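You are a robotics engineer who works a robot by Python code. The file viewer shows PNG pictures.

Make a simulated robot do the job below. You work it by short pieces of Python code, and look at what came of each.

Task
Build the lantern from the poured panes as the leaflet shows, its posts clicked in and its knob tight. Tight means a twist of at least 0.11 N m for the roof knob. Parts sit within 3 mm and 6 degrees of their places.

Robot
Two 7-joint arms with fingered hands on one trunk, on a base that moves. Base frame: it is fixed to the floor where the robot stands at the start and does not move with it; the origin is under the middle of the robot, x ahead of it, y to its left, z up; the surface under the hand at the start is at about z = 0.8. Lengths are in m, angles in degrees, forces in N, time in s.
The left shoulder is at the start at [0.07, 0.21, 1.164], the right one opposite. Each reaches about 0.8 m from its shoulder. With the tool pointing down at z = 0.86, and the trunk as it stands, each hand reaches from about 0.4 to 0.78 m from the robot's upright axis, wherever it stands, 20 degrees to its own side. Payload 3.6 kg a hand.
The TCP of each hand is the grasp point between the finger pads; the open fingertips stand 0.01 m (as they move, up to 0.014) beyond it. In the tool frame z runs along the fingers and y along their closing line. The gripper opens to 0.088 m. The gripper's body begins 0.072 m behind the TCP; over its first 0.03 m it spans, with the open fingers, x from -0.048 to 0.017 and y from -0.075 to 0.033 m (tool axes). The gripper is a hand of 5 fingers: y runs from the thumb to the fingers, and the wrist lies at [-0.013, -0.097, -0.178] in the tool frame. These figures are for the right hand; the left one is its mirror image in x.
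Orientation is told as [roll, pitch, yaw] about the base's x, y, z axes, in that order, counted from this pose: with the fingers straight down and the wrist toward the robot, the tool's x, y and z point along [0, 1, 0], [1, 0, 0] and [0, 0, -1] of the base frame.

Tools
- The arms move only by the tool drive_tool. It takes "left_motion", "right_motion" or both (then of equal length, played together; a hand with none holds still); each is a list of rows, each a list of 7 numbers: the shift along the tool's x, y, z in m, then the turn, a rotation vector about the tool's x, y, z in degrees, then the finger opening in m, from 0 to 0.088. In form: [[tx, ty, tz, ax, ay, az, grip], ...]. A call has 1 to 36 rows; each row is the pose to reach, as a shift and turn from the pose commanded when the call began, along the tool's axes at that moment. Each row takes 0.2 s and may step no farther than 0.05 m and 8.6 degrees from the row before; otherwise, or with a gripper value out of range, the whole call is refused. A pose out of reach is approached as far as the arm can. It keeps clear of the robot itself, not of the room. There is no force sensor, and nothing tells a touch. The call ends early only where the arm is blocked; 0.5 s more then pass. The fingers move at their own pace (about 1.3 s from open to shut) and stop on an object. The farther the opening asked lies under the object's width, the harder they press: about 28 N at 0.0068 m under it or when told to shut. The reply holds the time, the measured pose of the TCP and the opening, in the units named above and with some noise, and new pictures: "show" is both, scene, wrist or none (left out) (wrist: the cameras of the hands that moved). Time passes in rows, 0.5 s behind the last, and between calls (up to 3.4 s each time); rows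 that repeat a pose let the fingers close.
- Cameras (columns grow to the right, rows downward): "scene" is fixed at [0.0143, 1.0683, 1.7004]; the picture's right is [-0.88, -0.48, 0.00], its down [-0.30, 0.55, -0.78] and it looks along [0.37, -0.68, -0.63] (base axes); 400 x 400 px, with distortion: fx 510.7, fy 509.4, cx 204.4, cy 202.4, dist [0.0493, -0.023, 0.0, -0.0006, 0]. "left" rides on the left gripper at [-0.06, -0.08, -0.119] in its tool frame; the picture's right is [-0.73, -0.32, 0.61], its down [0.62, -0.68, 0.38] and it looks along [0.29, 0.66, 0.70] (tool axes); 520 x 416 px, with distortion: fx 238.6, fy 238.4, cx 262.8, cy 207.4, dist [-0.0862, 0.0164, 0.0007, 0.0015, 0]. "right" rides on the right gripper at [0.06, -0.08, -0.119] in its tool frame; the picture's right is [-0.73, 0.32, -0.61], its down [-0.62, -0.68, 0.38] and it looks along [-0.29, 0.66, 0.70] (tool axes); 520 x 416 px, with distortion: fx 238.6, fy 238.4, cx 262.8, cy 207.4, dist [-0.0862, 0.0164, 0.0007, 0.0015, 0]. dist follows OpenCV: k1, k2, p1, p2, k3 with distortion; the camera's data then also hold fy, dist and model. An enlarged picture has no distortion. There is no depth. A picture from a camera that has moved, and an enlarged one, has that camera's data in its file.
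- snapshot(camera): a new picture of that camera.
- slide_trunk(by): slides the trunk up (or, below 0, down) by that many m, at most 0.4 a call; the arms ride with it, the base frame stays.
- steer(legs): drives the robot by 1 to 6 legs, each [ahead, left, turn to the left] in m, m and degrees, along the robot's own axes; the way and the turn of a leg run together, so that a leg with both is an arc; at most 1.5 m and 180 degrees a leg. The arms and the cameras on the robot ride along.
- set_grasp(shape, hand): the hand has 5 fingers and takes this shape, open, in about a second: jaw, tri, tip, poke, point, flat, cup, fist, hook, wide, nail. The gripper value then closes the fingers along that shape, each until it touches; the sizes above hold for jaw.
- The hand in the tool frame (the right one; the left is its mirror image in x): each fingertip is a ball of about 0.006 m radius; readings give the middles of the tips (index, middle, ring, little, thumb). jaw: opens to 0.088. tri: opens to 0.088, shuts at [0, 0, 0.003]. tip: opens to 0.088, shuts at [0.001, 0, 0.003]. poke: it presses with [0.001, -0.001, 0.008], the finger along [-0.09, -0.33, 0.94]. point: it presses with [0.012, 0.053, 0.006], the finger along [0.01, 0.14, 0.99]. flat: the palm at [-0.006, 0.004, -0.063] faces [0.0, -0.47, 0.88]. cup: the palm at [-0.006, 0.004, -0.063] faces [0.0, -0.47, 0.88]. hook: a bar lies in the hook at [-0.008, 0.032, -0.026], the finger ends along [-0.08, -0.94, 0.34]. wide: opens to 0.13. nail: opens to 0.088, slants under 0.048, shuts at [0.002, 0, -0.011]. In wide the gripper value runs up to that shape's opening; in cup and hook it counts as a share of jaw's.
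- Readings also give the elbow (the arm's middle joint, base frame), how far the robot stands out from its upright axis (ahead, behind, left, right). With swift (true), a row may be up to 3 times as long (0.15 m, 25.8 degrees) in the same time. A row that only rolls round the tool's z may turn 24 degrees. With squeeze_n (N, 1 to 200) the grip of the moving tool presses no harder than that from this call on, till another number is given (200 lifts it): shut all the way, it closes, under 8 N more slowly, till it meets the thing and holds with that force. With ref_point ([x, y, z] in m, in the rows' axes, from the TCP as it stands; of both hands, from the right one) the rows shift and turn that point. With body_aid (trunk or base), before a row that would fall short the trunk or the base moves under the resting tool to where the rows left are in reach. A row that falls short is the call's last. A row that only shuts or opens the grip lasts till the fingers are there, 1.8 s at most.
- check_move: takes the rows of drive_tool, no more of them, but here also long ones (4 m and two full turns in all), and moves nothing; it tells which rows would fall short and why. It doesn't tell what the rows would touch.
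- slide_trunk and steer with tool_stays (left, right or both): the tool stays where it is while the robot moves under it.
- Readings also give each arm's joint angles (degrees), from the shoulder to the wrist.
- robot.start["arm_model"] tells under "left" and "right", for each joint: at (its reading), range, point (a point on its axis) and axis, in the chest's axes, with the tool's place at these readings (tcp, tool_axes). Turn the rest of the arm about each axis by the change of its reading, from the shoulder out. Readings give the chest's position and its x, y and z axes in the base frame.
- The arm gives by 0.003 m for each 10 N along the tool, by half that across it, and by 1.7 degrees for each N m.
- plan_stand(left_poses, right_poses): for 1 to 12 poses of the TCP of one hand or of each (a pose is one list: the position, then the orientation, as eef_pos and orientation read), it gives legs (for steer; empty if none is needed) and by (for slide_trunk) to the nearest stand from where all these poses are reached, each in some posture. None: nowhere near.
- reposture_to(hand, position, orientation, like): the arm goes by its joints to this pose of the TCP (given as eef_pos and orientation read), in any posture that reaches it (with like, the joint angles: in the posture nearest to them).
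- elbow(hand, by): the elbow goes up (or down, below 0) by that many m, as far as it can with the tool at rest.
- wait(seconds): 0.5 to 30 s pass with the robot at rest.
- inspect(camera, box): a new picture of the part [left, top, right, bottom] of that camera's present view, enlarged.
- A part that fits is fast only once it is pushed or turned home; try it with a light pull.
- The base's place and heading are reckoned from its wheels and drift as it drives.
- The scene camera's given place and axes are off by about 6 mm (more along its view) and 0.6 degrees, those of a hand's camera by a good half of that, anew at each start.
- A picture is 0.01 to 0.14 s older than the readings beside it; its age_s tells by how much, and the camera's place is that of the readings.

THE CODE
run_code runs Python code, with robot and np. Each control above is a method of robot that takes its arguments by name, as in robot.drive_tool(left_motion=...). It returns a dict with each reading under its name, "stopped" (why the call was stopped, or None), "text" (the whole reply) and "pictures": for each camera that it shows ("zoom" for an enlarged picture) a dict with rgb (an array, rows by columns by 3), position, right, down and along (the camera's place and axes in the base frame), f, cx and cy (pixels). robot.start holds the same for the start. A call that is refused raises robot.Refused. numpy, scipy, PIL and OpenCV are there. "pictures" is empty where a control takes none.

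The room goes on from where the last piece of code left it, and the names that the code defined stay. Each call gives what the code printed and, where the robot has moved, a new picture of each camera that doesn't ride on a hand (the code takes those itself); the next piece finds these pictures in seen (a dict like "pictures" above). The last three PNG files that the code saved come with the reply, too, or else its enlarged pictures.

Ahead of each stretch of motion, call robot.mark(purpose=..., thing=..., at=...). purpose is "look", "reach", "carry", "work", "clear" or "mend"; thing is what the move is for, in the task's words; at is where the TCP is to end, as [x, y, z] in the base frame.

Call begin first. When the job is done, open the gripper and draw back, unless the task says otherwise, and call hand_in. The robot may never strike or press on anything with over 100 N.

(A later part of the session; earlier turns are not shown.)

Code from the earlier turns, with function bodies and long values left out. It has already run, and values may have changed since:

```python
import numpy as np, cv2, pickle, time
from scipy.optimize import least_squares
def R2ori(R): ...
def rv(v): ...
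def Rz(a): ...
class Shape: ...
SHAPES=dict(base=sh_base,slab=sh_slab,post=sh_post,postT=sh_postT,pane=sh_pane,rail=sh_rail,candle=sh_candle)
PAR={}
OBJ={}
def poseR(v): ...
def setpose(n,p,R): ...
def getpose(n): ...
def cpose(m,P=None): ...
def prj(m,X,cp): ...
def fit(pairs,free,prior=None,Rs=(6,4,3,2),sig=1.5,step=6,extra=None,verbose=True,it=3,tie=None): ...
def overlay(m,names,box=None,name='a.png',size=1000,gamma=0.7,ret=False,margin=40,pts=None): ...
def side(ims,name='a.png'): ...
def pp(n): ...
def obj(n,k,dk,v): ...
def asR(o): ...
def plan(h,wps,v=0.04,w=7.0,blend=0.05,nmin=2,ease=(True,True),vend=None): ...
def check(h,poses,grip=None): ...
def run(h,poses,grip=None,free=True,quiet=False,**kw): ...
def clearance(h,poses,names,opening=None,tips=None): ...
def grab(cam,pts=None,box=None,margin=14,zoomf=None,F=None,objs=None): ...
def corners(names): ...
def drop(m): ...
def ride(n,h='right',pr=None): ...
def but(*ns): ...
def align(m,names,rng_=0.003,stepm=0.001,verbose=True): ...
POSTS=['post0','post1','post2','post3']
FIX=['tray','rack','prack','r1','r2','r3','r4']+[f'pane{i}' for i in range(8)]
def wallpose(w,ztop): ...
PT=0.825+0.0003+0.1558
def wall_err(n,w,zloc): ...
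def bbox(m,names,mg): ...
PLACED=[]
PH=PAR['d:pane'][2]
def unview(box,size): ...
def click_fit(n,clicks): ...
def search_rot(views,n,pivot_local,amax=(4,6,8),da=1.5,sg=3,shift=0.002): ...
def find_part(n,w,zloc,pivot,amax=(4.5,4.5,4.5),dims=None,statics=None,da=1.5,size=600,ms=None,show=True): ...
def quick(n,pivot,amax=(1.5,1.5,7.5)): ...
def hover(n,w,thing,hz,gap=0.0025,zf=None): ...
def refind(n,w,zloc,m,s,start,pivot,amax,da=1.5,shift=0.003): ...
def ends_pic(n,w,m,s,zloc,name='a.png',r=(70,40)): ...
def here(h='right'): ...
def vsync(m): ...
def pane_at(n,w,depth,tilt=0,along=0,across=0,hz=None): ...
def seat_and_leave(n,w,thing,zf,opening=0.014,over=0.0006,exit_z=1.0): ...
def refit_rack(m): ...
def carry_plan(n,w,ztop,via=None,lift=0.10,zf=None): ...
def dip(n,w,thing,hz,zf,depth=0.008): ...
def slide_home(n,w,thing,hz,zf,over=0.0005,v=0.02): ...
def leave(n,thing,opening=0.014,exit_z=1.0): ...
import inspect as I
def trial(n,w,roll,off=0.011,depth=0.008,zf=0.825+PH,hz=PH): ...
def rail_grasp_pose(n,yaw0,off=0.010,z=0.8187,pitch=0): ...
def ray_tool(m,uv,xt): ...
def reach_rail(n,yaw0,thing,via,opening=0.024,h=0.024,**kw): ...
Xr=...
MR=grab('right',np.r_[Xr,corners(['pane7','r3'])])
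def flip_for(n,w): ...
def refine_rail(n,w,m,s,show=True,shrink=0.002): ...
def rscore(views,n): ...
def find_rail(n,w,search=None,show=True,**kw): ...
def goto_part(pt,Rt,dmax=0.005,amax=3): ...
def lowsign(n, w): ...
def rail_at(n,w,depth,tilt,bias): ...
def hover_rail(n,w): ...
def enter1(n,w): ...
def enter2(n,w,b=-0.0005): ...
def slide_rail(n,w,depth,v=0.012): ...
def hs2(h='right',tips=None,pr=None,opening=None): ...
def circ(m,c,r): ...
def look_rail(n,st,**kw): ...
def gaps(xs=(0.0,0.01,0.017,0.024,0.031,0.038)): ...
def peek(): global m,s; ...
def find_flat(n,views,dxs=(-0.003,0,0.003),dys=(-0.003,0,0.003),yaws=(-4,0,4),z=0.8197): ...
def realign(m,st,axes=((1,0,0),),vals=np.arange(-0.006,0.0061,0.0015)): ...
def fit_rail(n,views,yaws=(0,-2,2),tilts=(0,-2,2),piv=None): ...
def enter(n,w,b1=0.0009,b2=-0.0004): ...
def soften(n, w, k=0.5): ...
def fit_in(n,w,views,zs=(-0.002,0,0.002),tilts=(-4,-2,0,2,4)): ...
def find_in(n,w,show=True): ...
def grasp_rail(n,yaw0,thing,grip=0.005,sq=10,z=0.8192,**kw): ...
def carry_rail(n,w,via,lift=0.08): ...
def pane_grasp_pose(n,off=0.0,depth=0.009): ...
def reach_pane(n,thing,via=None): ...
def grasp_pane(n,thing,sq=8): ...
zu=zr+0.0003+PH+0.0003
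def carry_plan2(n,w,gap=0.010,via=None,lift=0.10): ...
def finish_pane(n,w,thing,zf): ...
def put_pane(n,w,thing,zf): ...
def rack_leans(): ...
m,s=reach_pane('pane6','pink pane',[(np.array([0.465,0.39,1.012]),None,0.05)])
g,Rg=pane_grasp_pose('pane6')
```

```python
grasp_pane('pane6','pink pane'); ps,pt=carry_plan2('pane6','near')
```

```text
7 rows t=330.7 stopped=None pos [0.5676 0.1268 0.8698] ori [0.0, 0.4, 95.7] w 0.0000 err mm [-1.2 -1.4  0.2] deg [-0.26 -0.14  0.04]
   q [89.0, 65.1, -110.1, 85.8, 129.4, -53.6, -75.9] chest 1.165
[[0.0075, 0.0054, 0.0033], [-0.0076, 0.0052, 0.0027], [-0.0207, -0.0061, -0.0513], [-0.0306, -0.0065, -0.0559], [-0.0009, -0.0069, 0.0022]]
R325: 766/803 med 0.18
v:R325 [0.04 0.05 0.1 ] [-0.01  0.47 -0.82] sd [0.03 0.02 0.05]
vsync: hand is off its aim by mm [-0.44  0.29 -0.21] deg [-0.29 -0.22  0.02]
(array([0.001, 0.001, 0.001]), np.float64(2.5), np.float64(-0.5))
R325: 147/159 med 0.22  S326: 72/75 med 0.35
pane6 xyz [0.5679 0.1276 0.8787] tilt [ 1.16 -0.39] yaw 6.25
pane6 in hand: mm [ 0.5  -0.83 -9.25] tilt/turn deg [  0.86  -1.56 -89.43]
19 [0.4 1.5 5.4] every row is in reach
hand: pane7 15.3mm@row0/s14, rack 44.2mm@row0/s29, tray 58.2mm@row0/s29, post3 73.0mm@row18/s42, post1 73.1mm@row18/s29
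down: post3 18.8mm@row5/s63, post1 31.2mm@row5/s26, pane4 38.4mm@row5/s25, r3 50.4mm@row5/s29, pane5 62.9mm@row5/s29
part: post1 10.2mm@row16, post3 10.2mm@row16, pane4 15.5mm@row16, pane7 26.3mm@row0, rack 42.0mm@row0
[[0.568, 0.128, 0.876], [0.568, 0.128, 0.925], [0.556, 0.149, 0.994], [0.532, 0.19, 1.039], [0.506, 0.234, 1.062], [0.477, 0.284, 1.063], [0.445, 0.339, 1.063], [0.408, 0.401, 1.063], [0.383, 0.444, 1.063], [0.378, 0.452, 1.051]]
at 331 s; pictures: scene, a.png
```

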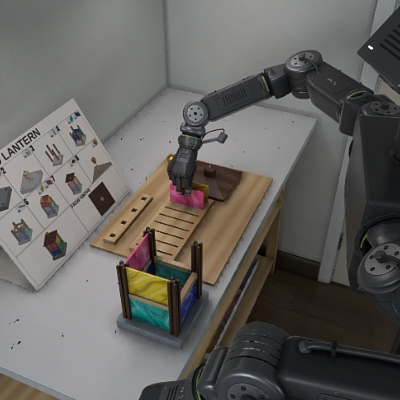

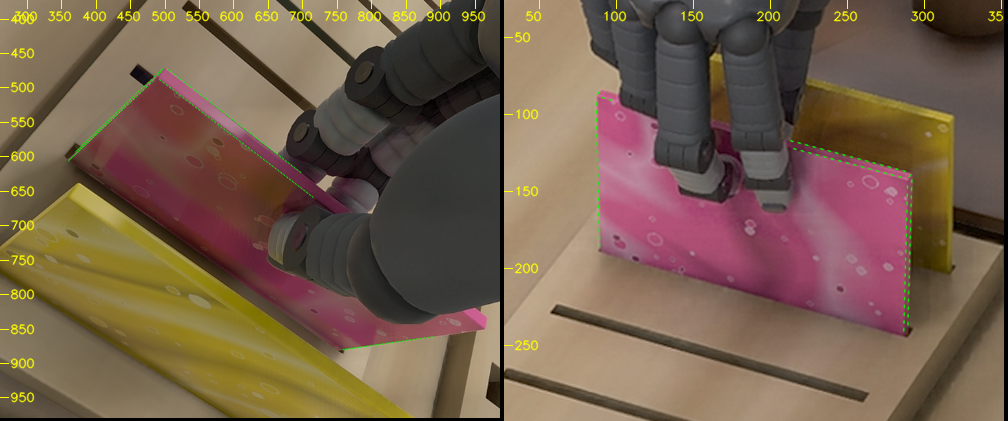

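```python
robot.mark(purpose='carry',thing='pink pane',at=[float(pt[0]),float(pt[1]),float(zu-0.008)])
run('right',ps,free=False); ride('pane6')
m,s=find_part('pane6','near',-PH,[0,0,-0.011],amax=(9,6,6))
fin=[pane_at('pane6','near',d) for d in np.linspace(-0.002,PT-(zu-PH),6)]
print(np.round(R2ori(fin[0][1]),1),check('right',fin)[:200]); print(clearance('right',fin,but('pane6')))
```

```text
19 rows t=335.0 stopped=None pos [0.3777 0.4505 1.0538] ori [0.9, 1.8, 5.7] w 0.0000 err mm [ 0.  -2.   2.5] deg [0.44 0.3  0.33]
   q [133.2, 3.6, -113.6, 113.5, 90.9, -71.7, 118.5] chest 1.164
R327: 1361/1569 med 0.33
v:R327 [-0.11  0.04  0.03] [-0.26 -0.98  0.54] sd [0.06 0.05 0.07]
vsync: hand is off its aim by mm [-0.53 -1.81  2.07] deg [0.21 0.35 0.28]
search (array([ 0.   ,  0.   , -0.001]), np.float64(-6.0), np.float64(0.0), np.float64(0.0))
R327: 297/333 med 0.13  S328: 169/173 med 0.18
vsync: hand is off its aim by mm [-0.07 -0.01 -0.02] deg [ 0.01 -0.02  0.  ]
pane6 xyz [0.3782 0.4514 1.062 ] tilt [-1.33  6.8 ] yaw -83.27 sd [0.07 0.06 0.11]
pane6 in hand: mm [ 0.75  0.9  -8.68] tilt/turn deg [ -4.97   2.96 -88.9 ]
ends (along,across,over tops) mm [ 2.3  -8.09 11.49] [ 2.28 -6.65 12.39]  lean out of plane 6.90 deg
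[ 1.3 -5.   4.8] every row is in reach
right fingertips at the last pose, as now bent (base frame): [[0.382, 0.46, 0.965], [0.383, 0.446, 0.965], [0.37, 0.429, 1.022], [0.369, 0.419, 1.025], [0.371, 0.452, 0.965]]
post3 18.5mm@row5/s64, post1 32.1mm@row5/s25, pane4 39.5mm@row5/s25, r3 50.6mm@row5/s29, pane5 63.2mm@row5/s29
at 335 s; pictures: scene, a.png
```

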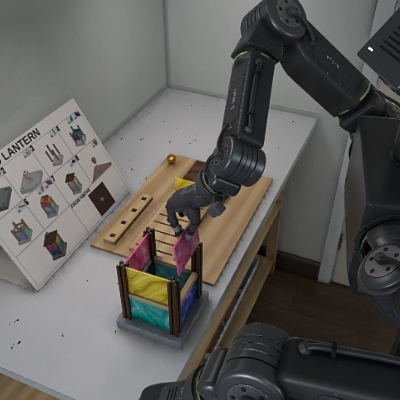

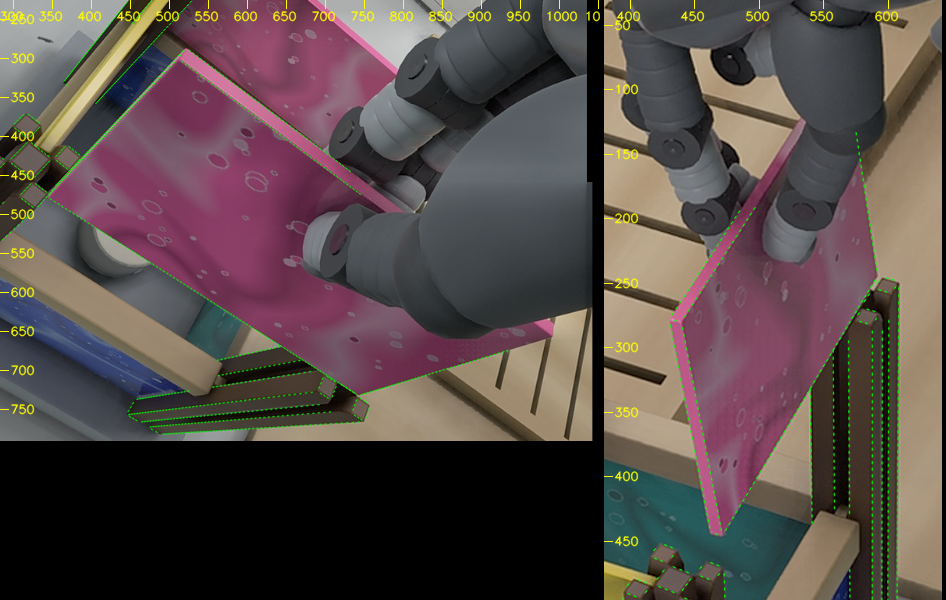

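```python
m,s=put_pane('pane6','near','pink pane',zu)
```

```text
2 rows t=336.0 stopped=None pos [0.3773 0.4518 1.0447] ori [1.5, -5.1, 4.7] w 0.0000 err mm [ 0.3 -0.5  0.9] deg [ 0.17 -0.04 -0.12]
   q [135.4, -0.7, -116.0, 116.6, 85.1, -72.0, 127.8] chest 1.164
R329: 1518/1658 med 0.32
v:R329 [0.   0.1  0.03] [-1.79 -0.38  0.41] sd [0.05 0.04 0.06]
vsync: hand is off its aim by mm [-0.31  0.03  0.46] deg [-0.11 -0.1  -0.12]
search (array([0.   , 0.   , 0.001]), np.float64(-1.5), np.float64(1.5), np.float64(3.0))
R329: 300/335 med 0.15  S330: 155/159 med 0.20
vsync: hand is off its aim by mm [ 0.01 -0.01  0.01] deg [0.01 0.   0.01]
pane6 xyz [0.3767 0.4526 1.0533] tilt [1.25 0.98] yaw -81.84 sd [0.07 0.06 0.11]
pane6 in hand: mm [ 0.49  0.91 -9.  ] tilt/turn deg [ -4.45   4.9  -86.61]
ends (along,across,over tops) mm [-1.38 -3.28  4.  ] [-1.48  0.54  1.63]  lean out of plane 0.85 deg
ends (along,across,over tops) mm [-1.38 -3.28  4.  ] [-1.48  0.54  1.63]  lean out of plane 0.85 deg
NOT LINED UP
at 336 s; pictures: scene, a.png
```

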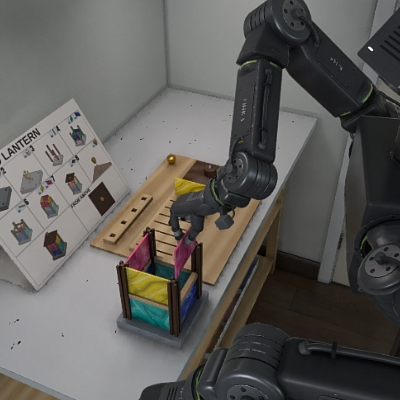

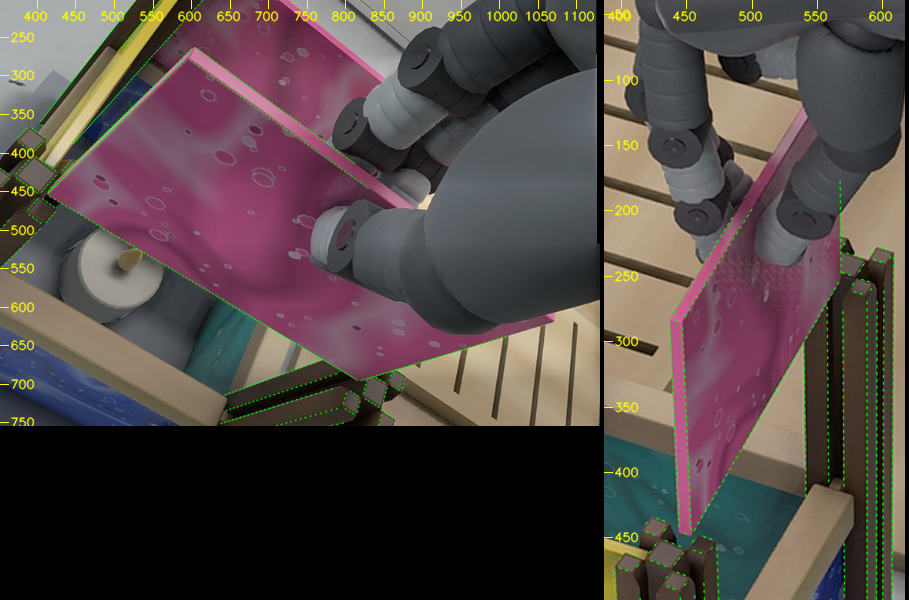

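```python
m,s=put_pane('pane6','near','pink pane',zu)
```

```text
2 rows t=336.7 stopped=None pos [0.3781 0.4523 1.0436] ori [-0.1, -5.9, 2.4] w 0.0000 err mm [ 1.  -0.1  0.1] deg [ 0.01  0.11 -0.23]
   q [132.7, -1.3, -114.1, 115.0, 85.2, -77.3, 128.2] chest 1.164
R331: 1573/1739 med 0.33
v:R331 [ 0.06  0.02 -0.02] [-0.59 -0.35 -0.49] sd [0.05 0.04 0.06]
vsync: hand is off its aim by mm [ 0.33 -0.36 -0.44] deg [-0.16  0.21 -0.31]
search (array([0., 0., 0.]), np.float64(0.0), np.float64(0.0), np.float64(0.0))
R331: 302/332 med 0.17  S332: 157/163 med 0.25
vsync: hand is off its aim by mm [-0.03 -0.02 -0.01] deg [ 0.01 -0.01  0.  ]
pane6 xyz [0.3774 0.4525 1.0522] tilt [-0.06  0.29] yaw -84.20 sd [0.07 0.06 0.11]
pane6 in hand: mm [ 0.48  0.88 -9.06] tilt/turn deg [ -4.43   5.04 -86.44]
ends (along,across,over tops) mm [0.44 0.03 1.57] [ 0.44 -0.19  1.64]  lean out of plane 0.29 deg
ends (along,across,over tops) mm [0.44 0.03 1.57] [ 0.44 -0.19  1.64]  lean out of plane 0.29 deg
3 rows t=337.8 stopped=None pos [0.3774 0.4519 1.0345] ori [0.1, -6.4, 2.4] w 0.0000 err mm [ 0.2 -0.5  1. ] deg [ 0.32 -0.3  -0.03]
   q [130.4, -1.5, -113.8, 115.4, 82.9, -78.8, 129.8] chest 1.164
R333: 1593/1761 med 0.32
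v:R333 [-0.13  0.12 -0.01] [-0.37 -0.13 -0.07] sd [0.05 0.04 0.05]
vsync: hand is off its aim by mm [-0.64  0.39 -0.33] deg [ 0.13 -0.11 -0.13]
search (array([0., 0., 0.]), np.float64(0.0), np.float64(0.0), np.float64(0.0))
R333: 299/325 med 0.18  S334: 144/151 med 0.16
vsync: hand is off its aim by mm [-0.01 -0.01 -0.  ] deg [ 0. -0. -0.]
pane6 xyz [0.3764 0.4532 1.0422] tilt [ 0.12 -0.01] yaw -84.15 sd [0.07 0.06 0.11]
pane6 in hand: mm [ 0.45  0.93 -8.99] tilt/turn deg [ -4.51   5.13 -86.38]
ends (along,across,over tops) mm [-0.55 -0.47 -8.28] [-0.55 -0.61 -8.49]  lean out of plane -0.02 deg
ends (along,across,over tops) mm [-0.55 -0.47 -8.28] [-0.55 -0.61 -8.49]  lean out of plane -0.02 deg
post3 19.3mm@row7/s64, post1 31.0mm@row7/s25, pane4 38.4mm@row7/s28, r3 49.9mm@row7/s29, pane5 62.5mm@row7/s29
8 rows t=339.6 stopped=None pos [0.3776 0.4524 0.9688] ori [0.1, -6.4, 2.4] w 0.0000 err mm [0.5 0.  1.8] deg [ 0.31 -0.19  0.03]
   q [120.5, -4.4, -118.1, 115.4, 73.0, -80.2, 136.8] chest 1.163
R335: 1330/1561 med 0.35
v:R335 [-0.07  0.16 -0.06] [-1.72 -0.58 -1.15] sd [0.03 0.02 0.05]
vsync: hand is off its aim by mm [0.16 0.01 0.41] deg [ 0.13 -0.04 -0.07]
R335: 145/159 med 0.09  S336: 63/67 med 0.08
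pane6 xyz [0.3777 0.4531 0.976 ] tilt [0.88 0.37] yaw -83.38 seat error mm -0.51
ends (along,across,over tops) mm [ -1.27  -0.27 -73.71] [ -1.29   0.92 -75.29]  lean out of plane 0.28 deg
at 340 s; pictures: scene, a.png
```

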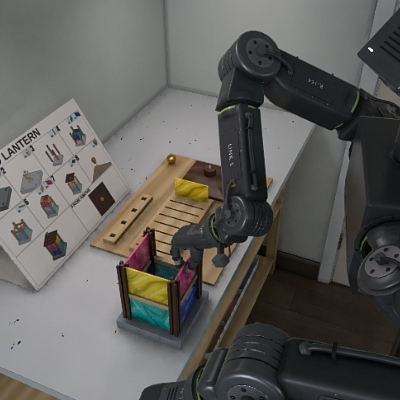

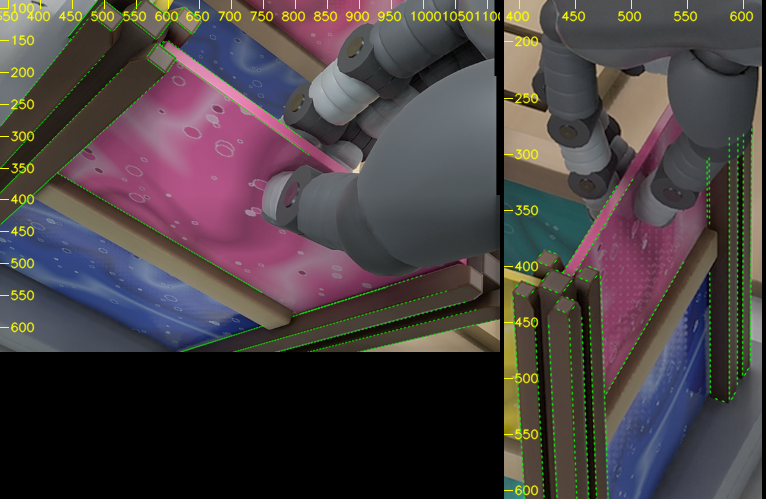

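```python
leave('pane6','pink pane',exit_z=1.003); rack_leans()
m,s=reach_pane('pane7','yellow pane',[(np.array([0.44,0.34,1.012]),None,0.05)])
```

```text
6 rows t=342.1 stopped=None pos [0.3776 0.4529 1.0029] ori [0.0, -6.3, 2.4] w 0.0129 err mm [ 0.3  0.5 -0.1] deg [ 0.08 -0.05  0.08]
   q [124.3, -2.2, -114.7, 115.7, 77.2, -81.1, 133.0] chest 1.164
pane7 xyz [0.5707 0.0971 0.878 ] tilt [0.08 0.14] yaw 5.51 [136, 135, 135, 93]
pane7 7.9mm@row18/s29, post3 15.6mm@row2/s16, pane6 16.9mm@row0/s16, post1 43.6mm@row0/s29, pane4 50.2mm@row0/s29
19 rows t=346.3 stopped=None pos [0.5721 0.097  0.894 ] ori [0.0, -0.1, 95.9] w 0.0098 err mm [ 0.3  0.7 -0.5] deg [ 0.02 -0.13  0.39]
   q [94.6, 68.1, -113.8, 84.3, 132.9, -58.2, -80.0] chest 1.166
[[0.0067, 0.0094, 0.0028], [-0.007, 0.0105, 0.0037], [-0.021, -0.0057, -0.0461], [-0.03, -0.0068, -0.052], [0.0004, -0.0114, 0.0031]]
R338: 543/624 med 0.17
v:R338 [ 0.01 -0.08  0.01] [-0.23  0.6  -1.07] sd [0.05 0.04 0.09]
vsync: hand is off its aim by mm [ 0.7   0.97 -1.74] deg [ 0.06 -0.26  0.34]
S339: 1265/1393 med 0.33
base xyz [0.4318 0.4585 0.825 ] tilt [0. 0.] yaw 5.92 [ 0.2643 -3.8386  0.2297  0.407 ]
R338: 136/196 med 0.19  S340: 79/91 med 0.32
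pane7 xyz [0.5707 0.0971 0.878 ] tilt [0.05 0.03] yaw 5.55
at 346 s; pictures: scene, b.png, a.png
```

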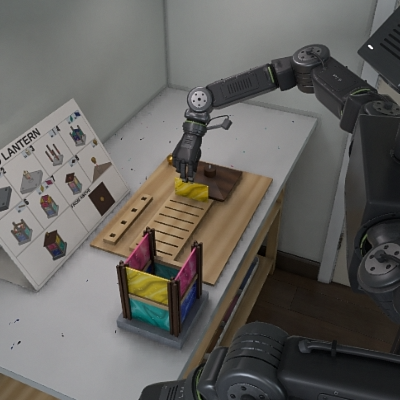

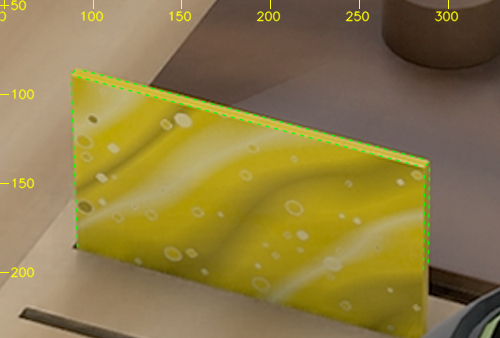

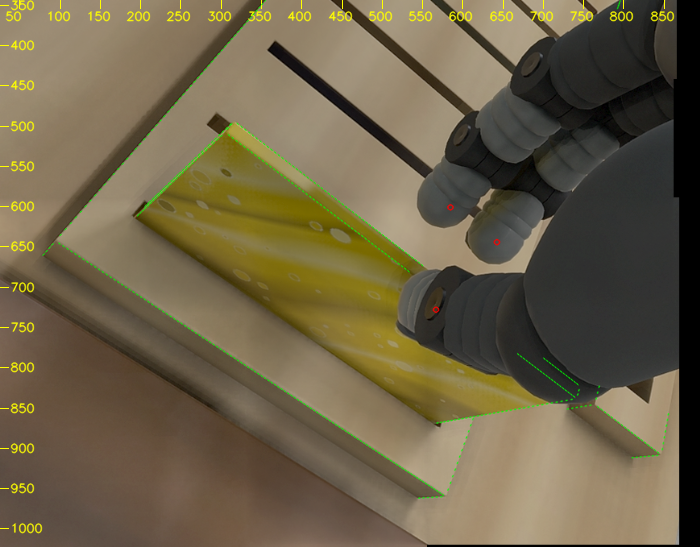

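```python
grasp_pane('pane7','yellow pane'); ps,pt=carry_plan2('pane7','right')
assert check('right',ps).startswith('every')
robot.mark(purpose='carry',thing='yellow pane',at=[float(pt[0]),float(pt[1]),float(zu-0.008)])
run('right',ps,free=False); ride('pane7')
m,s=find_part('pane7','right',-PH,[0,0,-0.011],amax=(9,6,6))
```

```text
7 rows t=348.6 stopped=None pos [0.5716 0.0955 0.8699] ori [0.0, 0.0, 95.9] w 0.0000 err mm [-0.2 -0.9  0.4] deg [-0.05 -0.03  0.35]
   q [90.8, 67.1, -113.3, 82.7, 133.6, -55.9, -82.5] chest 1.166
[[0.0069, 0.0055, 0.004], [-0.0069, 0.0072, 0.0035], [-0.0209, -0.0059, -0.0468], [-0.0311, -0.0067, -0.053], [0.0004, -0.0052, 0.0022]]
R341: 416/437 med 0.12
v:R341 [-0.02 -0.02  0.01] [-0.59  0.2  -0.67] sd [0.06 0.05 0.15]
vsync: hand is off its aim by mm [ 0.6   0.75 -0.63] deg [ 0.09 -0.18  0.28]
(array([0.   , 0.001, 0.001]), np.float64(1.0), np.float64(0.0))
R341: 132/166 med 0.20  S342: 70/76 med 0.34
pane7 xyz [0.5705 0.0977 0.878 ] tilt [-1.07 -0.05] yaw 5.97
pane7 in hand: mm [ 1.77  0.84 -9.16] tilt/turn deg [ -0.76   1.11 -89.86]
16 [-0.2 -1.2 95.8] every row is in reach
hand: rack 43.0mm@row0/s29, tray 57.0mm@row0/s29, post2 72.4mm@row15/s42, post3 74.0mm@row15/s29, pane1 77.4mm@row15/s42
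down: post2 18.6mm@row5/s64, pane1 23.7mm@row5/s62, post3 33.3mm@row5/s25, pane6 39.5mm@row5/s25, r2 50.3mm@row5/s29
part: post3 10.2mm@row13, post2 10.2mm@row13, pane1 15.9mm@row13, pane6 16.7mm@row13, rack 42.2mm@row0
[[0.572, 0.097, 0.876], [0.572, 0.098, 0.924], [0.563, 0.12, 0.996], [0.54, 0.171, 1.051], [0.51, 0.241, 1.063], [0.478, 0.314, 1.063], [0.452, 0.375, 1.063], [0.439, 0.403, 1.056]]
16 rows t=352.4 stopped=None pos [0.4394 0.4012 1.055 ] ori [0.1, -1.3, 95.7] w 0.0005 err mm [ 0.1 -2.2  3.6] deg [ 0.07  0.33 -0.08]
   q [117.5, 35.4, -111.8, 108.2, 120.2, -41.4, -16.5] chest 1.164
R343: 1207/1529 med 0.56
v:R343 [-0.07  0.05 -0.01] [ 0.28 -0.45 -1.  ] sd [0.06 0.07 0.07]
vsync: hand is off its aim by mm [ 0.09 -0.77  2.15] deg [-0.03  0.22 -0.07]
search (array([0.001, 0.001, 0.   ]), np.float64(-1.5), np.float64(0.0), np.float64(0.0))
R343: 299/324 med 0.15  S344: 192/192 med 0.25
vsync: hand is off its aim by mm [-0.03  0.03 -0.01] deg [-0.   -0.01 -0.01]
pane7 xyz [0.4379 0.4037 1.0628] tilt [-0.98 -0.44] yaw 5.20 sd [0.06 0.06 0.07]
pane7 in hand: mm [ 1.35  1.39 -9.26] tilt/turn deg [ -2.     1.46 -90.48]
ends (along,across,over tops) mm [ 0.84 -0.82 11.96] [ 0.83 -2.05 12.56]  lean out of plane 1.02 deg
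at 352 s; pictures: scene, a.png
```

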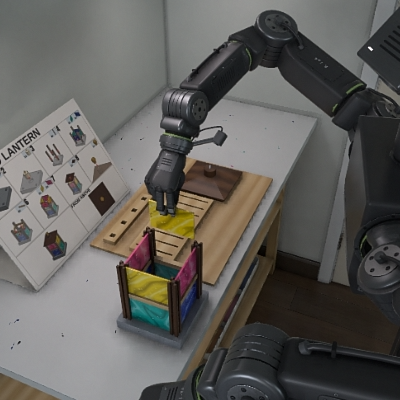

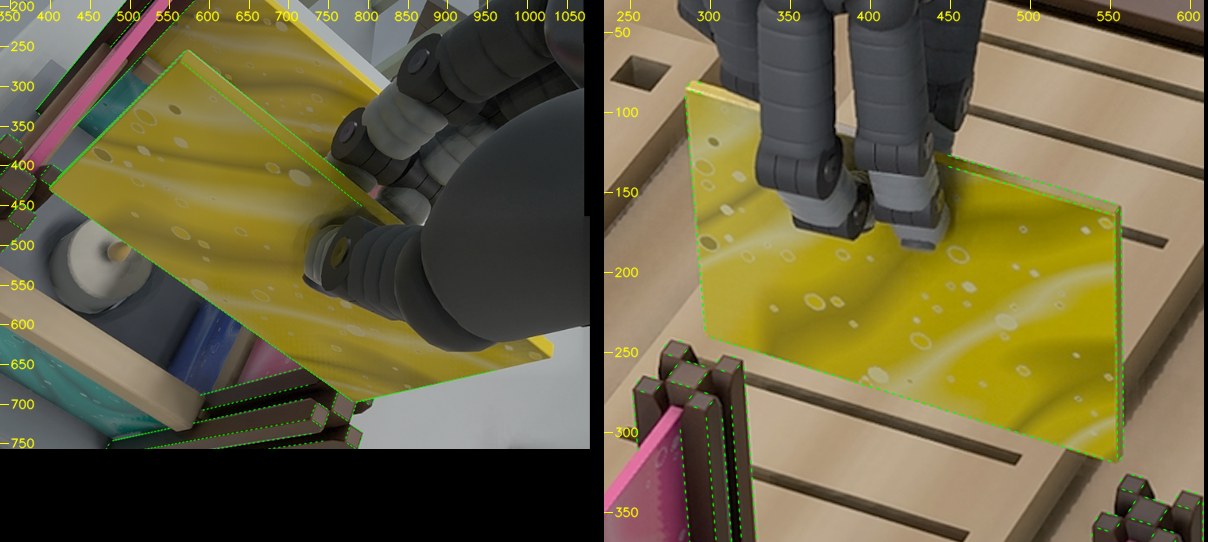

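```python
SR2=grab('scene',Xr)
m,s=put_pane('pane7','right','yellow pane',zu)
```

```text
3 rows t=353.8 stopped=None pos [0.4388 0.4016 1.0432] ori [0.5, -1.7, 96.2] w 0.0005 err mm [-0.  -1.4 -0. ] deg [-0.51  0.11 -0.2 ]
   q [116.8, 35.4, -112.8, 108.3, 120.6, -40.0, -17.9] chest 1.162
R346: 1208/1573 med 0.57
v:R346 [-0.05  0.05  0.02] [ 0.88 -0.25 -0.57] sd [0.05 0.07 0.07]
vsync: hand is off its aim by mm [ 0.38 -0.14 -0.93] deg [-0.51 -0.07 -0.23]
search (array([0., 0., 0.]), np.float64(0.0), np.float64(0.0), np.float64(0.0))
R346: 298/324 med 0.16  S347: 185/188 med 0.30
vsync: hand is off its aim by mm [-0.04  0.    0.03] deg [-0.01 -0.02  0.  ]
pane7 xyz [0.4377 0.4038 1.0517] tilt [-0.56 -0.09] yaw 5.70 sd [0.05 0.06 0.06]
pane7 in hand: mm [ 1.35  1.37 -9.28] tilt/turn deg [ -2.03   1.49 -90.48]
ends (along,across,over tops) mm [ 0.35 -0.59  1.09] [ 0.35 -0.97  1.15]  lean out of plane 0.57 deg
ends (along,across,over tops) mm [ 0.35 -0.59  1.09] [ 0.35 -0.97  1.15]  lean out of plane 0.57 deg
3 rows t=354.8 stopped=None pos [0.4372 0.4007 1.0347] ori [0.4, -2.9, 96.3] w 0.0005 err mm [-1.6 -2.3  1.5] deg [ 0.65  0.14 -0.1 ]
   q [115.5, 36.1, -113.0, 109.0, 119.6, -38.2, -18.2] chest 1.162
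R348: 1274/1616 med 0.52
v:R348 [-0.04  0.04 -0.15] [ 0.01 -0.1   0.39] sd [0.05 0.06 0.06]
vsync: hand is off its aim by mm [ 0.42 -0.19  0.77] deg [ 0.52  0.09 -0.16]
search (array([0., 0., 0.]), np.float64(0.0), np.float64(0.0), np.float64(0.0))
R348: 283/311 med 0.19  S349: 181/185 med 0.34
vsync: hand is off its aim by mm [-0.07 -0.02  0.02] deg [ 0.01 -0.02 -0.01]
pane7 xyz [0.438  0.4036 1.0434] tilt [0.3  0.02] yaw 6.45 sd [0.05 0.06 0.07]
pane7 in hand: mm [ 1.16  1.38 -9.29] tilt/turn deg [ -2.21   1.67 -89.78]
ends (along,across,over tops) mm [ 0.54 -0.41 -7.19] [ 0.53  0.5  -7.17]  lean out of plane -0.30 deg
ends (along,across,over tops) mm [ 0.54 -0.41 -7.19] [ 0.53  0.5  -7.17]  lean out of plane -0.30 deg
post2 18.1mm@row7/s64, pane1 23.2mm@row7/s62, post3 32.9mm@row7/s25, pane6 39.1mm@row7/s25, r2 50.5mm@row7/s42
8 rows t=356.8 stopped=None pos [0.4374 0.4021 0.9687] ori [0.5, -2.4, 95.8] w 0.0004 err mm [-1.2 -0.9  2. ] deg [-0.09  0.14  0.1 ]
   q [110.1, 33.9, -119.2, 109.5, 111.9, -29.7, -16.2] chest 1.164
R350: 1236/1522 med 0.47
v:R350 [-0.08 -0.14  0.05] [ 1.27  0.47 -0.36] sd [0.02 0.03 0.06]
vsync: hand is off its aim by mm [-0.12  0.66  0.11] deg [-0.09 -0.14  0.1 ]
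R350: 140/156 med 0.20  S351: 62/65 med 0.22
pane7 xyz [0.4371 0.4044 0.9764] tilt [-0.09  0.05] yaw 5.98 seat error mm -0.16
ends (along,across,over tops) mm [ -0.33   0.42 -74.11] [ -0.33   0.53 -74.21]  lean out of plane 0.08 deg
at 357 s; pictures: scene, a.png
```

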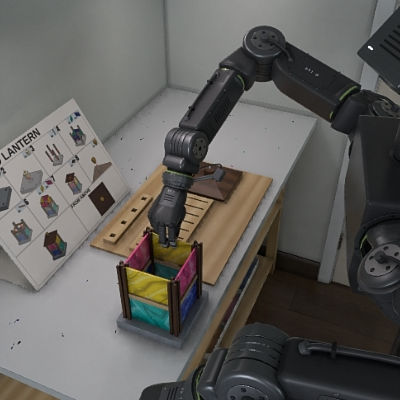

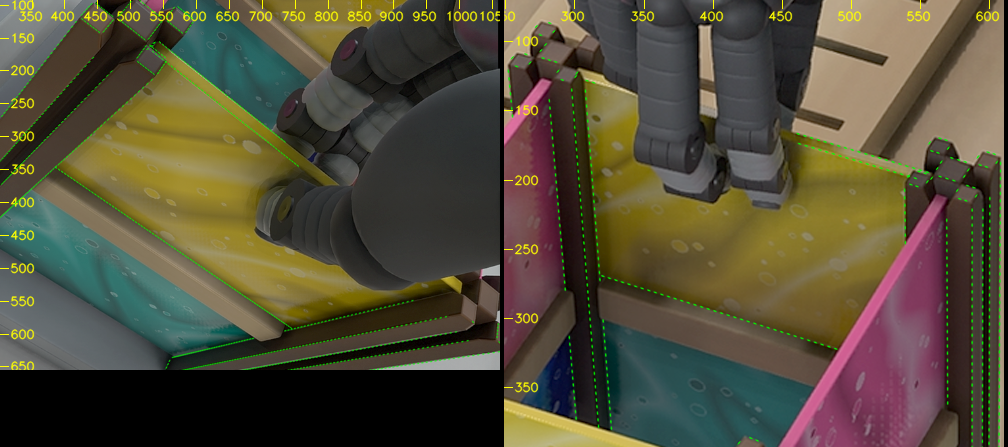

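```python
overlay(SR2,['tray','rack'],size=1100,name='a.png')
r=robot.inspect(camera='scene',box=[0,150,70,220]); r2=robot.inspect(camera='scene',box=[55,150,125,220]); r3_=robot.inspect(camera='scene',box=[0,205,70,275])
side([r['pictures']['zoom']['rgb'],r2['pictures']['zoom']['rgb'],r3_['pictures']['zoom']['rgb']],'b.png')
```

```text
at 357 s; pictures: a.png, b.png
```

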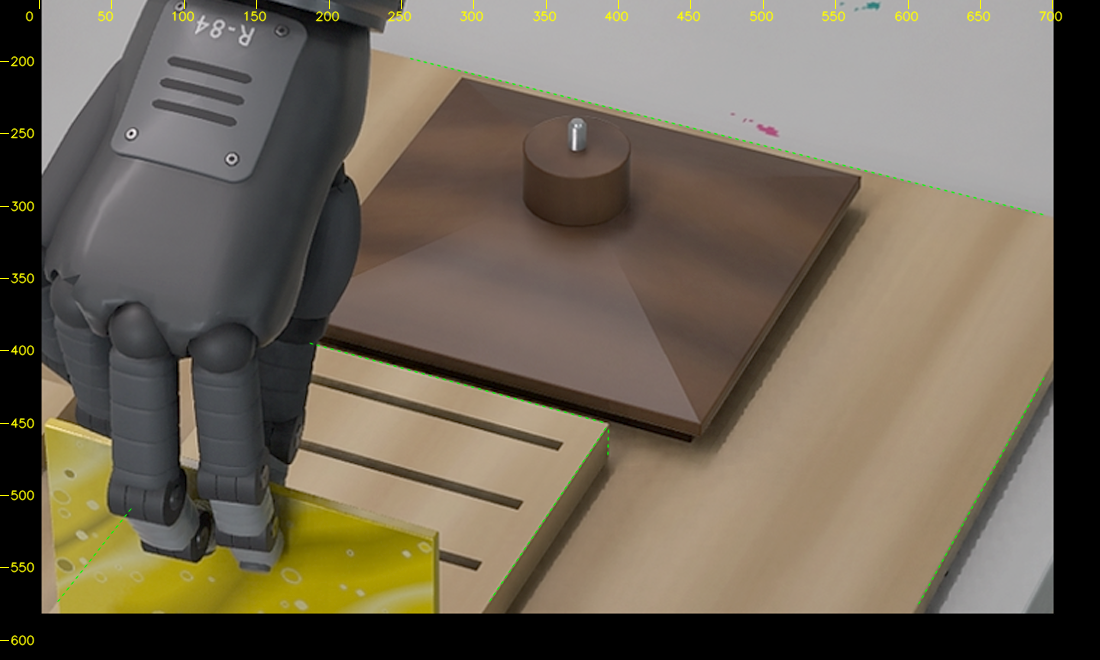

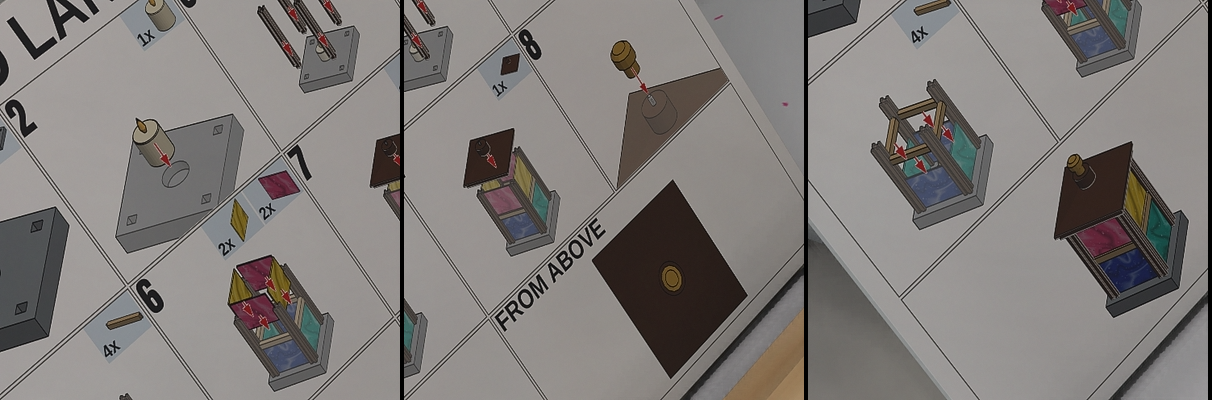

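```python
def sh_roof(d):
    a,t,b,hl,r,z0,z1,rs,zs=d; s=Shape(); s.box([-a,-a,0],[a,a,t]); s.box([-b,-b,-hl],[b,b,0],edges='xyz')
    # keep only the lip's lower and upright edges
    keep=[i for i,e in enumerate(s.E) if not(abs(abs(e[0][0])-b)<1e-9 and abs(abs(e[0][1])-b)<1e-9 and e[0][2]==0 and e[1][2]==0)]
    s.E=[s.E[i] for i in keep]; s.N=[s.N[i] for i in keep]
    for k in (0.75,0.5,0.3): s.B.append((np.array([-a*k,-a*k,0]),np.array([a*k,a*k,t+(z0-t)*(1-k)/(1-r/a)*0.9])))
    s.cyl(r,z0,z1,bottom=False); s.cyl(rs,z1,zs-0.001,top=False,bottom=True); return s.done()
SHAPES['roof']=sh_roof
PAR['d:roof']=np.array([0.074,0.004,0.068,0.008,0.016,0.02,0.04,0.003,0.052])
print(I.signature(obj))
PAR['o:roof']=np.array([0.578,-0.007,0.816,0,0,np.radians(5.6)]); OBJ['roof']=('roof','d:roof')
def f(x):
    v=np.r_[x[:3],0,0,x[3]]; a,t,z1,zs=x[4:8]; R=poseR(v); o=[]
    for vw,u,X in [(MR,(354,692),(-a,a,t)),(MR,(351.6,710),(-a,a,0)),(MR,(590,182.6),(a,a,t)),(MR,(1097,540),(a,-a,t)),(MR,(987,418),(0,0,zs)),(MR,(961,459),(0,0,z1)),
                   (SR2,(457,450),(-a,a,t)),(SR2,(456.5,457),(-a,a,0)),(SR2,(567,280),(-a,-a,t)),(SR2,(292,211),(a,-a,t)),(SR2,(371.5,242),(0,0,zs)),(SR2,(371.5,259),(0,0,z1))]:
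        o.append(prj(vw,R@np.array(X)+v[:3],cpose(vw))-np.array(u))
    return np.concatenate(o)
r=least_squares(f,[0.578,-0.007,0.816,0.1,0.074,0.004,0.04,0.052],x_scale=1e-3,loss='soft_l1'); print(np.round(r.x,4),np.round(r.fun,1))
x=r.x; PAR['o:roof']=np.r_[x[:3],0,0,x[3]]; PAR['d:roof']=np.array([x[4],x[5],x[4]-0.006,x[2]-0.808,0.016,x[6]-0.019,x[6],0.003,x[7]])
for v in(MR,SR2): v['objs']=['tray','rack','roof']+(['pane7x'] if False else [])
side([overlay(MR,['roof'],size=750,ret=True),overlay(SR2,['roof'],size=650,ret=True)])
```

```text
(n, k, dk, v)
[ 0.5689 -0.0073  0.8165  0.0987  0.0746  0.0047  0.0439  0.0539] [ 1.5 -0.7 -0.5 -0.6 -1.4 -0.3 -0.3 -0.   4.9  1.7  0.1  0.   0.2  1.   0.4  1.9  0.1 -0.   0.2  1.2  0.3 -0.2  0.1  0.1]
at 357 s; pictures: a.png
```

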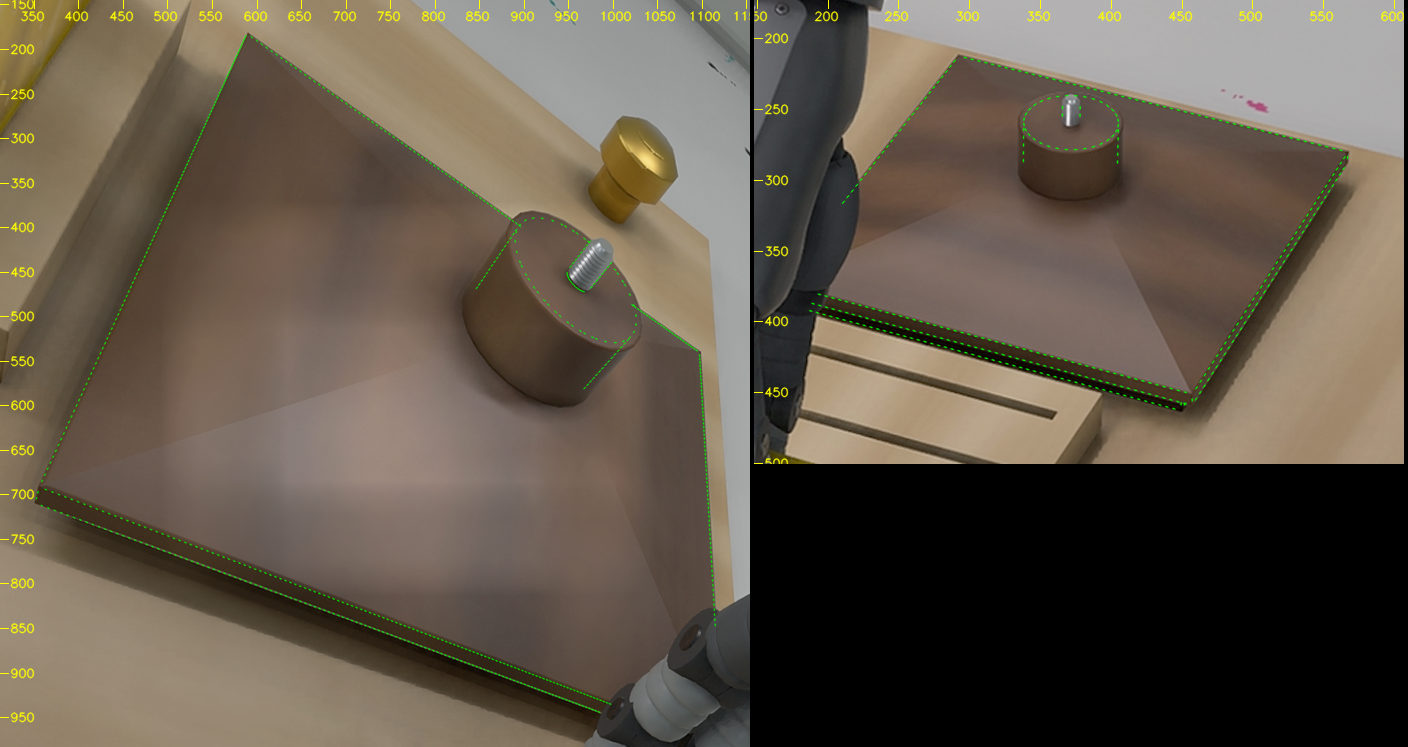

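```python
PAR['d:roof'][4]=0.0175; PAR['d:roof'][5]=0.0439-0.021
sd=fit([(MR,'roof'),(SR2,'roof')],{'o:roof':[0,1,2,5],'d:roof':[0,1,2,4,6,7]},Rs=(5,3,2)); PAR['d:roof'][3]=PAR['o:roof'][2]-0.8078
print(pp('roof'),np.round(PAR['d:roof']*1000,2))
SK=grab('scene',np.array([[0.718,-0.035,0.808],[0.718,-0.035,0.84]]),margin=8); SK['objs']=['tray']
side([overlay(MR,['roof'],size=450,ret=True,box=(330,650,480,800)),overlay(SR2,['roof'],size=450,ret=True,box=(410,410,490,490)),overlay(SR2,[],size=450,ret=True,box=(410,410,490,490),gamma=0.4)],'a.png')
side([overlay(MR,[],size=600,ret=True,box=(950,260,1090,400)),overlay(SK,[],size=600,ret=True,box=bbox(SK,[],0) if False else None)],'b.png')
overlay(MR,['roof'],size=700,box=(810,360,1060,610),name='c.png')
```

```text
R193: 573/608 med 0.14  S345: 263/306 med 0.38
roof xyz [ 0.5692 -0.0075  0.8161] tilt [0. 0.] yaw 5.59 [74.88  5.16 69.15  8.26 17.76 22.9  44.14  2.92 53.94]
at 357 s; pictures: a.png, b.png, c.png
```

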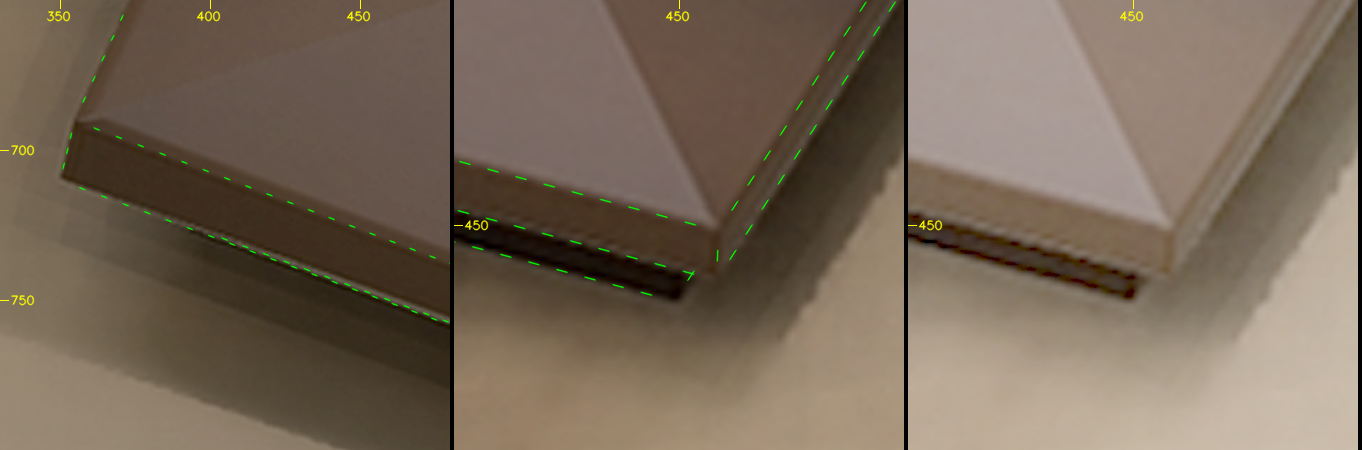

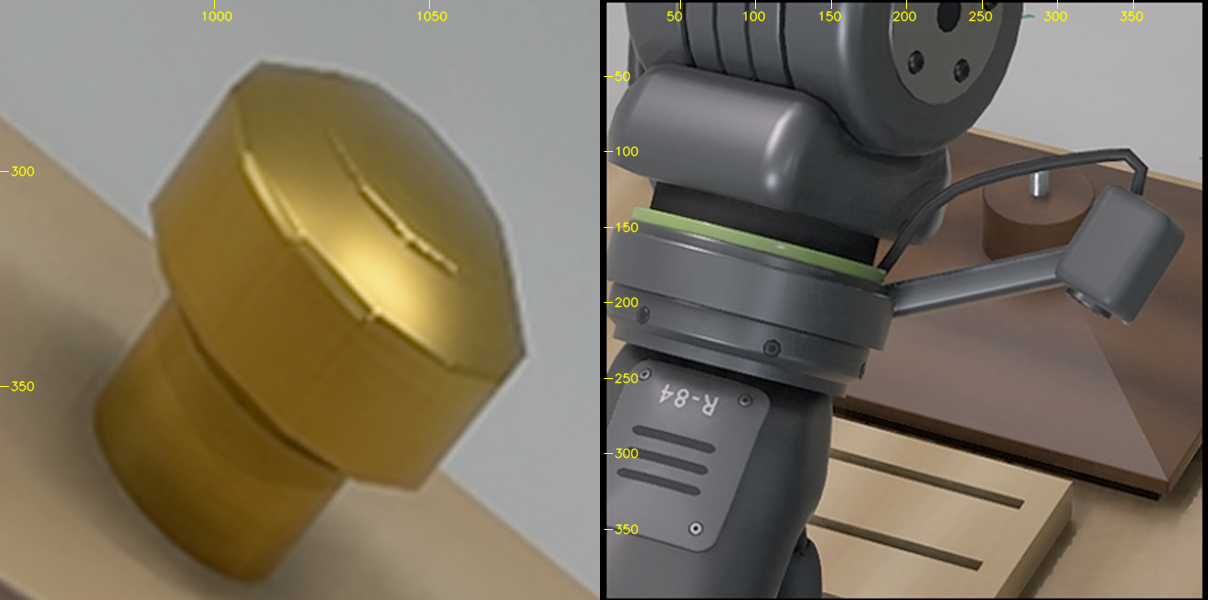

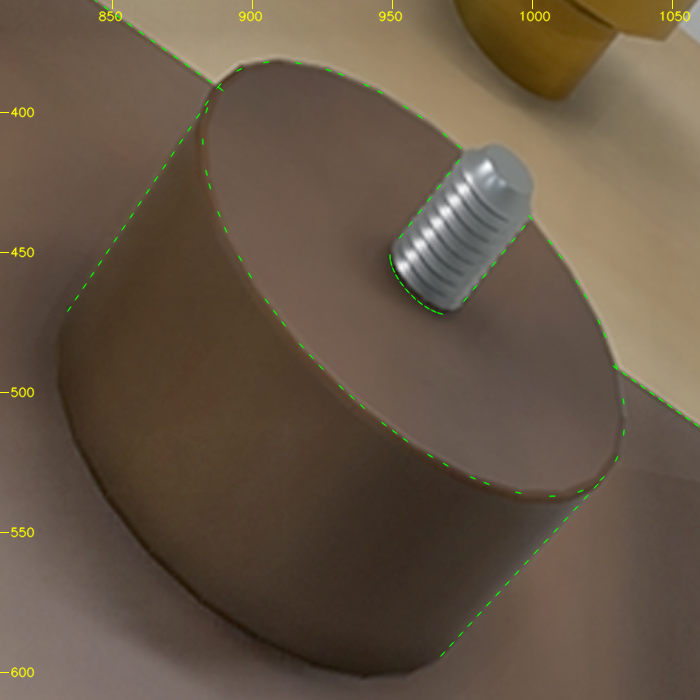

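```python
leave('pane7','yellow pane',exit_z=1.003)
FIX.append('roof')
pr,Rr=getpose('roof'); BZ=0.0375
for yaw in (45,60,75,96):
    Rg=asR(yaw); g=pr+[0,0,BZ]-Rg@np.array([0.001,0.0004,0])
    ps=plan('right',[(np.array([0.475,0.30,1.008]),None,0.05),(g+[0,0,0.085],Rg,0.04),(g+[0,0,0.032],Rg)])
    ps2=plan('right',[(g,Rg),(g+[0,0,0.08],Rg,0.04),(np.array([0.51,0.22,1.05]),Rg,0.08),(np.array([0.4318,0.4585,1.055]),Rg,0.01),(np.array([0.4318,0.4585,PT+BZ]),Rg)],v=0.05)
    print(yaw,len(ps),check('right',ps+[(g,Rg)])[:90].split('\n')[0],'|',clearance('right',ps+[(g,Rg)],but(),0.05))
    print('   ',check('right',ps[::2]+ps2[-14:])[:120].split('\n')[0])
```

```text
6 rows t=359.2 stopped=None pos [0.4371 0.4034 1.0031] ori [0.4, -2.3, 95.9] w 0.0148 err mm [-1.4 -0.2  0.1] deg [-0.09  0.17  0.1 ]
   q [112.6, 35.2, -115.6, 109.8, 114.8, -34.4, -16.1] chest 1.164
45 16 every row is in reach | roof 3.8mm@row16/s12, pane7 19.0mm@row1/s42, post2 31.3mm@row2/s42, tray 35.5mm@row16/s29, pane1 39.4mm@row1/s42
    every row is in reach
60 16 every row is in reach | roof 4.4mm@row16/s12, pane7 19.0mm@row1/s42, post2 31.6mm@row2/s42, tray 35.5mm@row16/s29, pane1 39.6mm@row1/s42
    every row is in reach
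75 16 every row is in reach | roof 3.8mm@row16/s12, pane7 19.0mm@row1/s42, post2 32.0mm@row2/s42, tray 35.5mm@row16/s29, pane1 39.9mm@row1/s42
    every row is in reach
96 16 every row is in reach | roof 4.9mm@row16/s12, pane7 19.0mm@row1/s42, post2 32.5mm@row2/s42, tray 35.5mm@row16/s29, pane1 40.2mm@row1/s42
    every row is in reach
at 359 s; pictures: scene
```

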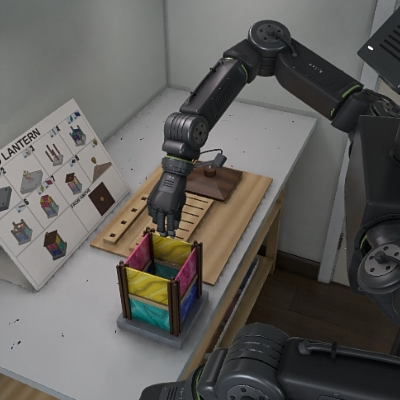

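```python
st=['base']+POSTS
m=grab('right',corners(['base']+POSTS)); s=grab('scene',corners(['base']+POSTS)); align(m,st+PLACED+FIX,0.003); vsync(m)
sd=fit([(m,'candle'),(s,'candle')],{'o:candle':[0,1]},Rs=(6,4,2)); pb,Rb=getpose('base'); print(pp('candle'),np.round((getpose('candle')[0]-pb)@Rb*1000,2))
W={'pane0':'right','pane2':'far','pane3':'left','pane5':'near','r1':'left','r2':'right','r3':'near','r4':'far','pane1':'far','pane4':'left','pane6':'near','pane7':'right'}
for n,w in W.items():
    v0=PAR['o:'+n].copy()
    try: fit([(m,n),(s,n)],{'o:'+n:range(6)},{'o:'+n:(v0,[0.0005,0.0005,0.002,0.01,0.01,0.005])},Rs=(4,2),verbose=False,it=2)
    except Exception as e: print(n,'not seen'); continue
    c,Rw=wallpose(w,0); print(n,w,np.round((getpose(n)[0]-c)@Rw*1000,1),np.round(np.degrees(PAR['o:'+n][3:5]),1))
side([overlay(m,['candle']+st,size=750,ret=True),overlay(s,[],size=750,ret=True)]); drop(m); drop(s)
```

```text
R353: 1604/1971 med 0.49
v:R353 [-0.11 -0.03 -0.06] [ 0.47  0.24 -1.07] sd [0.03 0.04 0.05]
vsync: hand is off its aim by mm [-0.47 -0.04 -0.84] deg [-0.09  0.05  0.02]

candle xyz [0.4318 0.4585 0.8129] tilt [-0.47  0.34] yaw 15.03 [  0.     0.   -12.07]
pane0 right [ -0.    0.2 894.7] [0.1 0. ]
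pane2 far [ -0.7   0.4 894.8] [-0.3  0.3]
pane3 left [ -0.   -0.1 894.4] [0. 0.]
pane5 near [ -0.2   0.8 894. ] [-0.3  0.3]
r1 left [ -0.5  -0.1 906.3] [1.2 0.1]
r2 right [ -0.3   0.3 906.2] [ 0.9 -0. ]
r3 near [  0.2  -0.2 907. ] [ 0.3 -0. ]
r4 far [ -0.2   0.3 906.7] [-0.2  0.5]
pane1 far [ -0.3  -0.4 976.5] [0.2 0.2]
pane4 left [  0.1  -0.3 976.5] [-0.   0.1]
pane6 near [ -0.5   0.5 975.9] [0.8 0.1]
pane7 right [ -0.2   0.5 976.5] [-0.   0.1]
at 359 s; pictures: a.png
```

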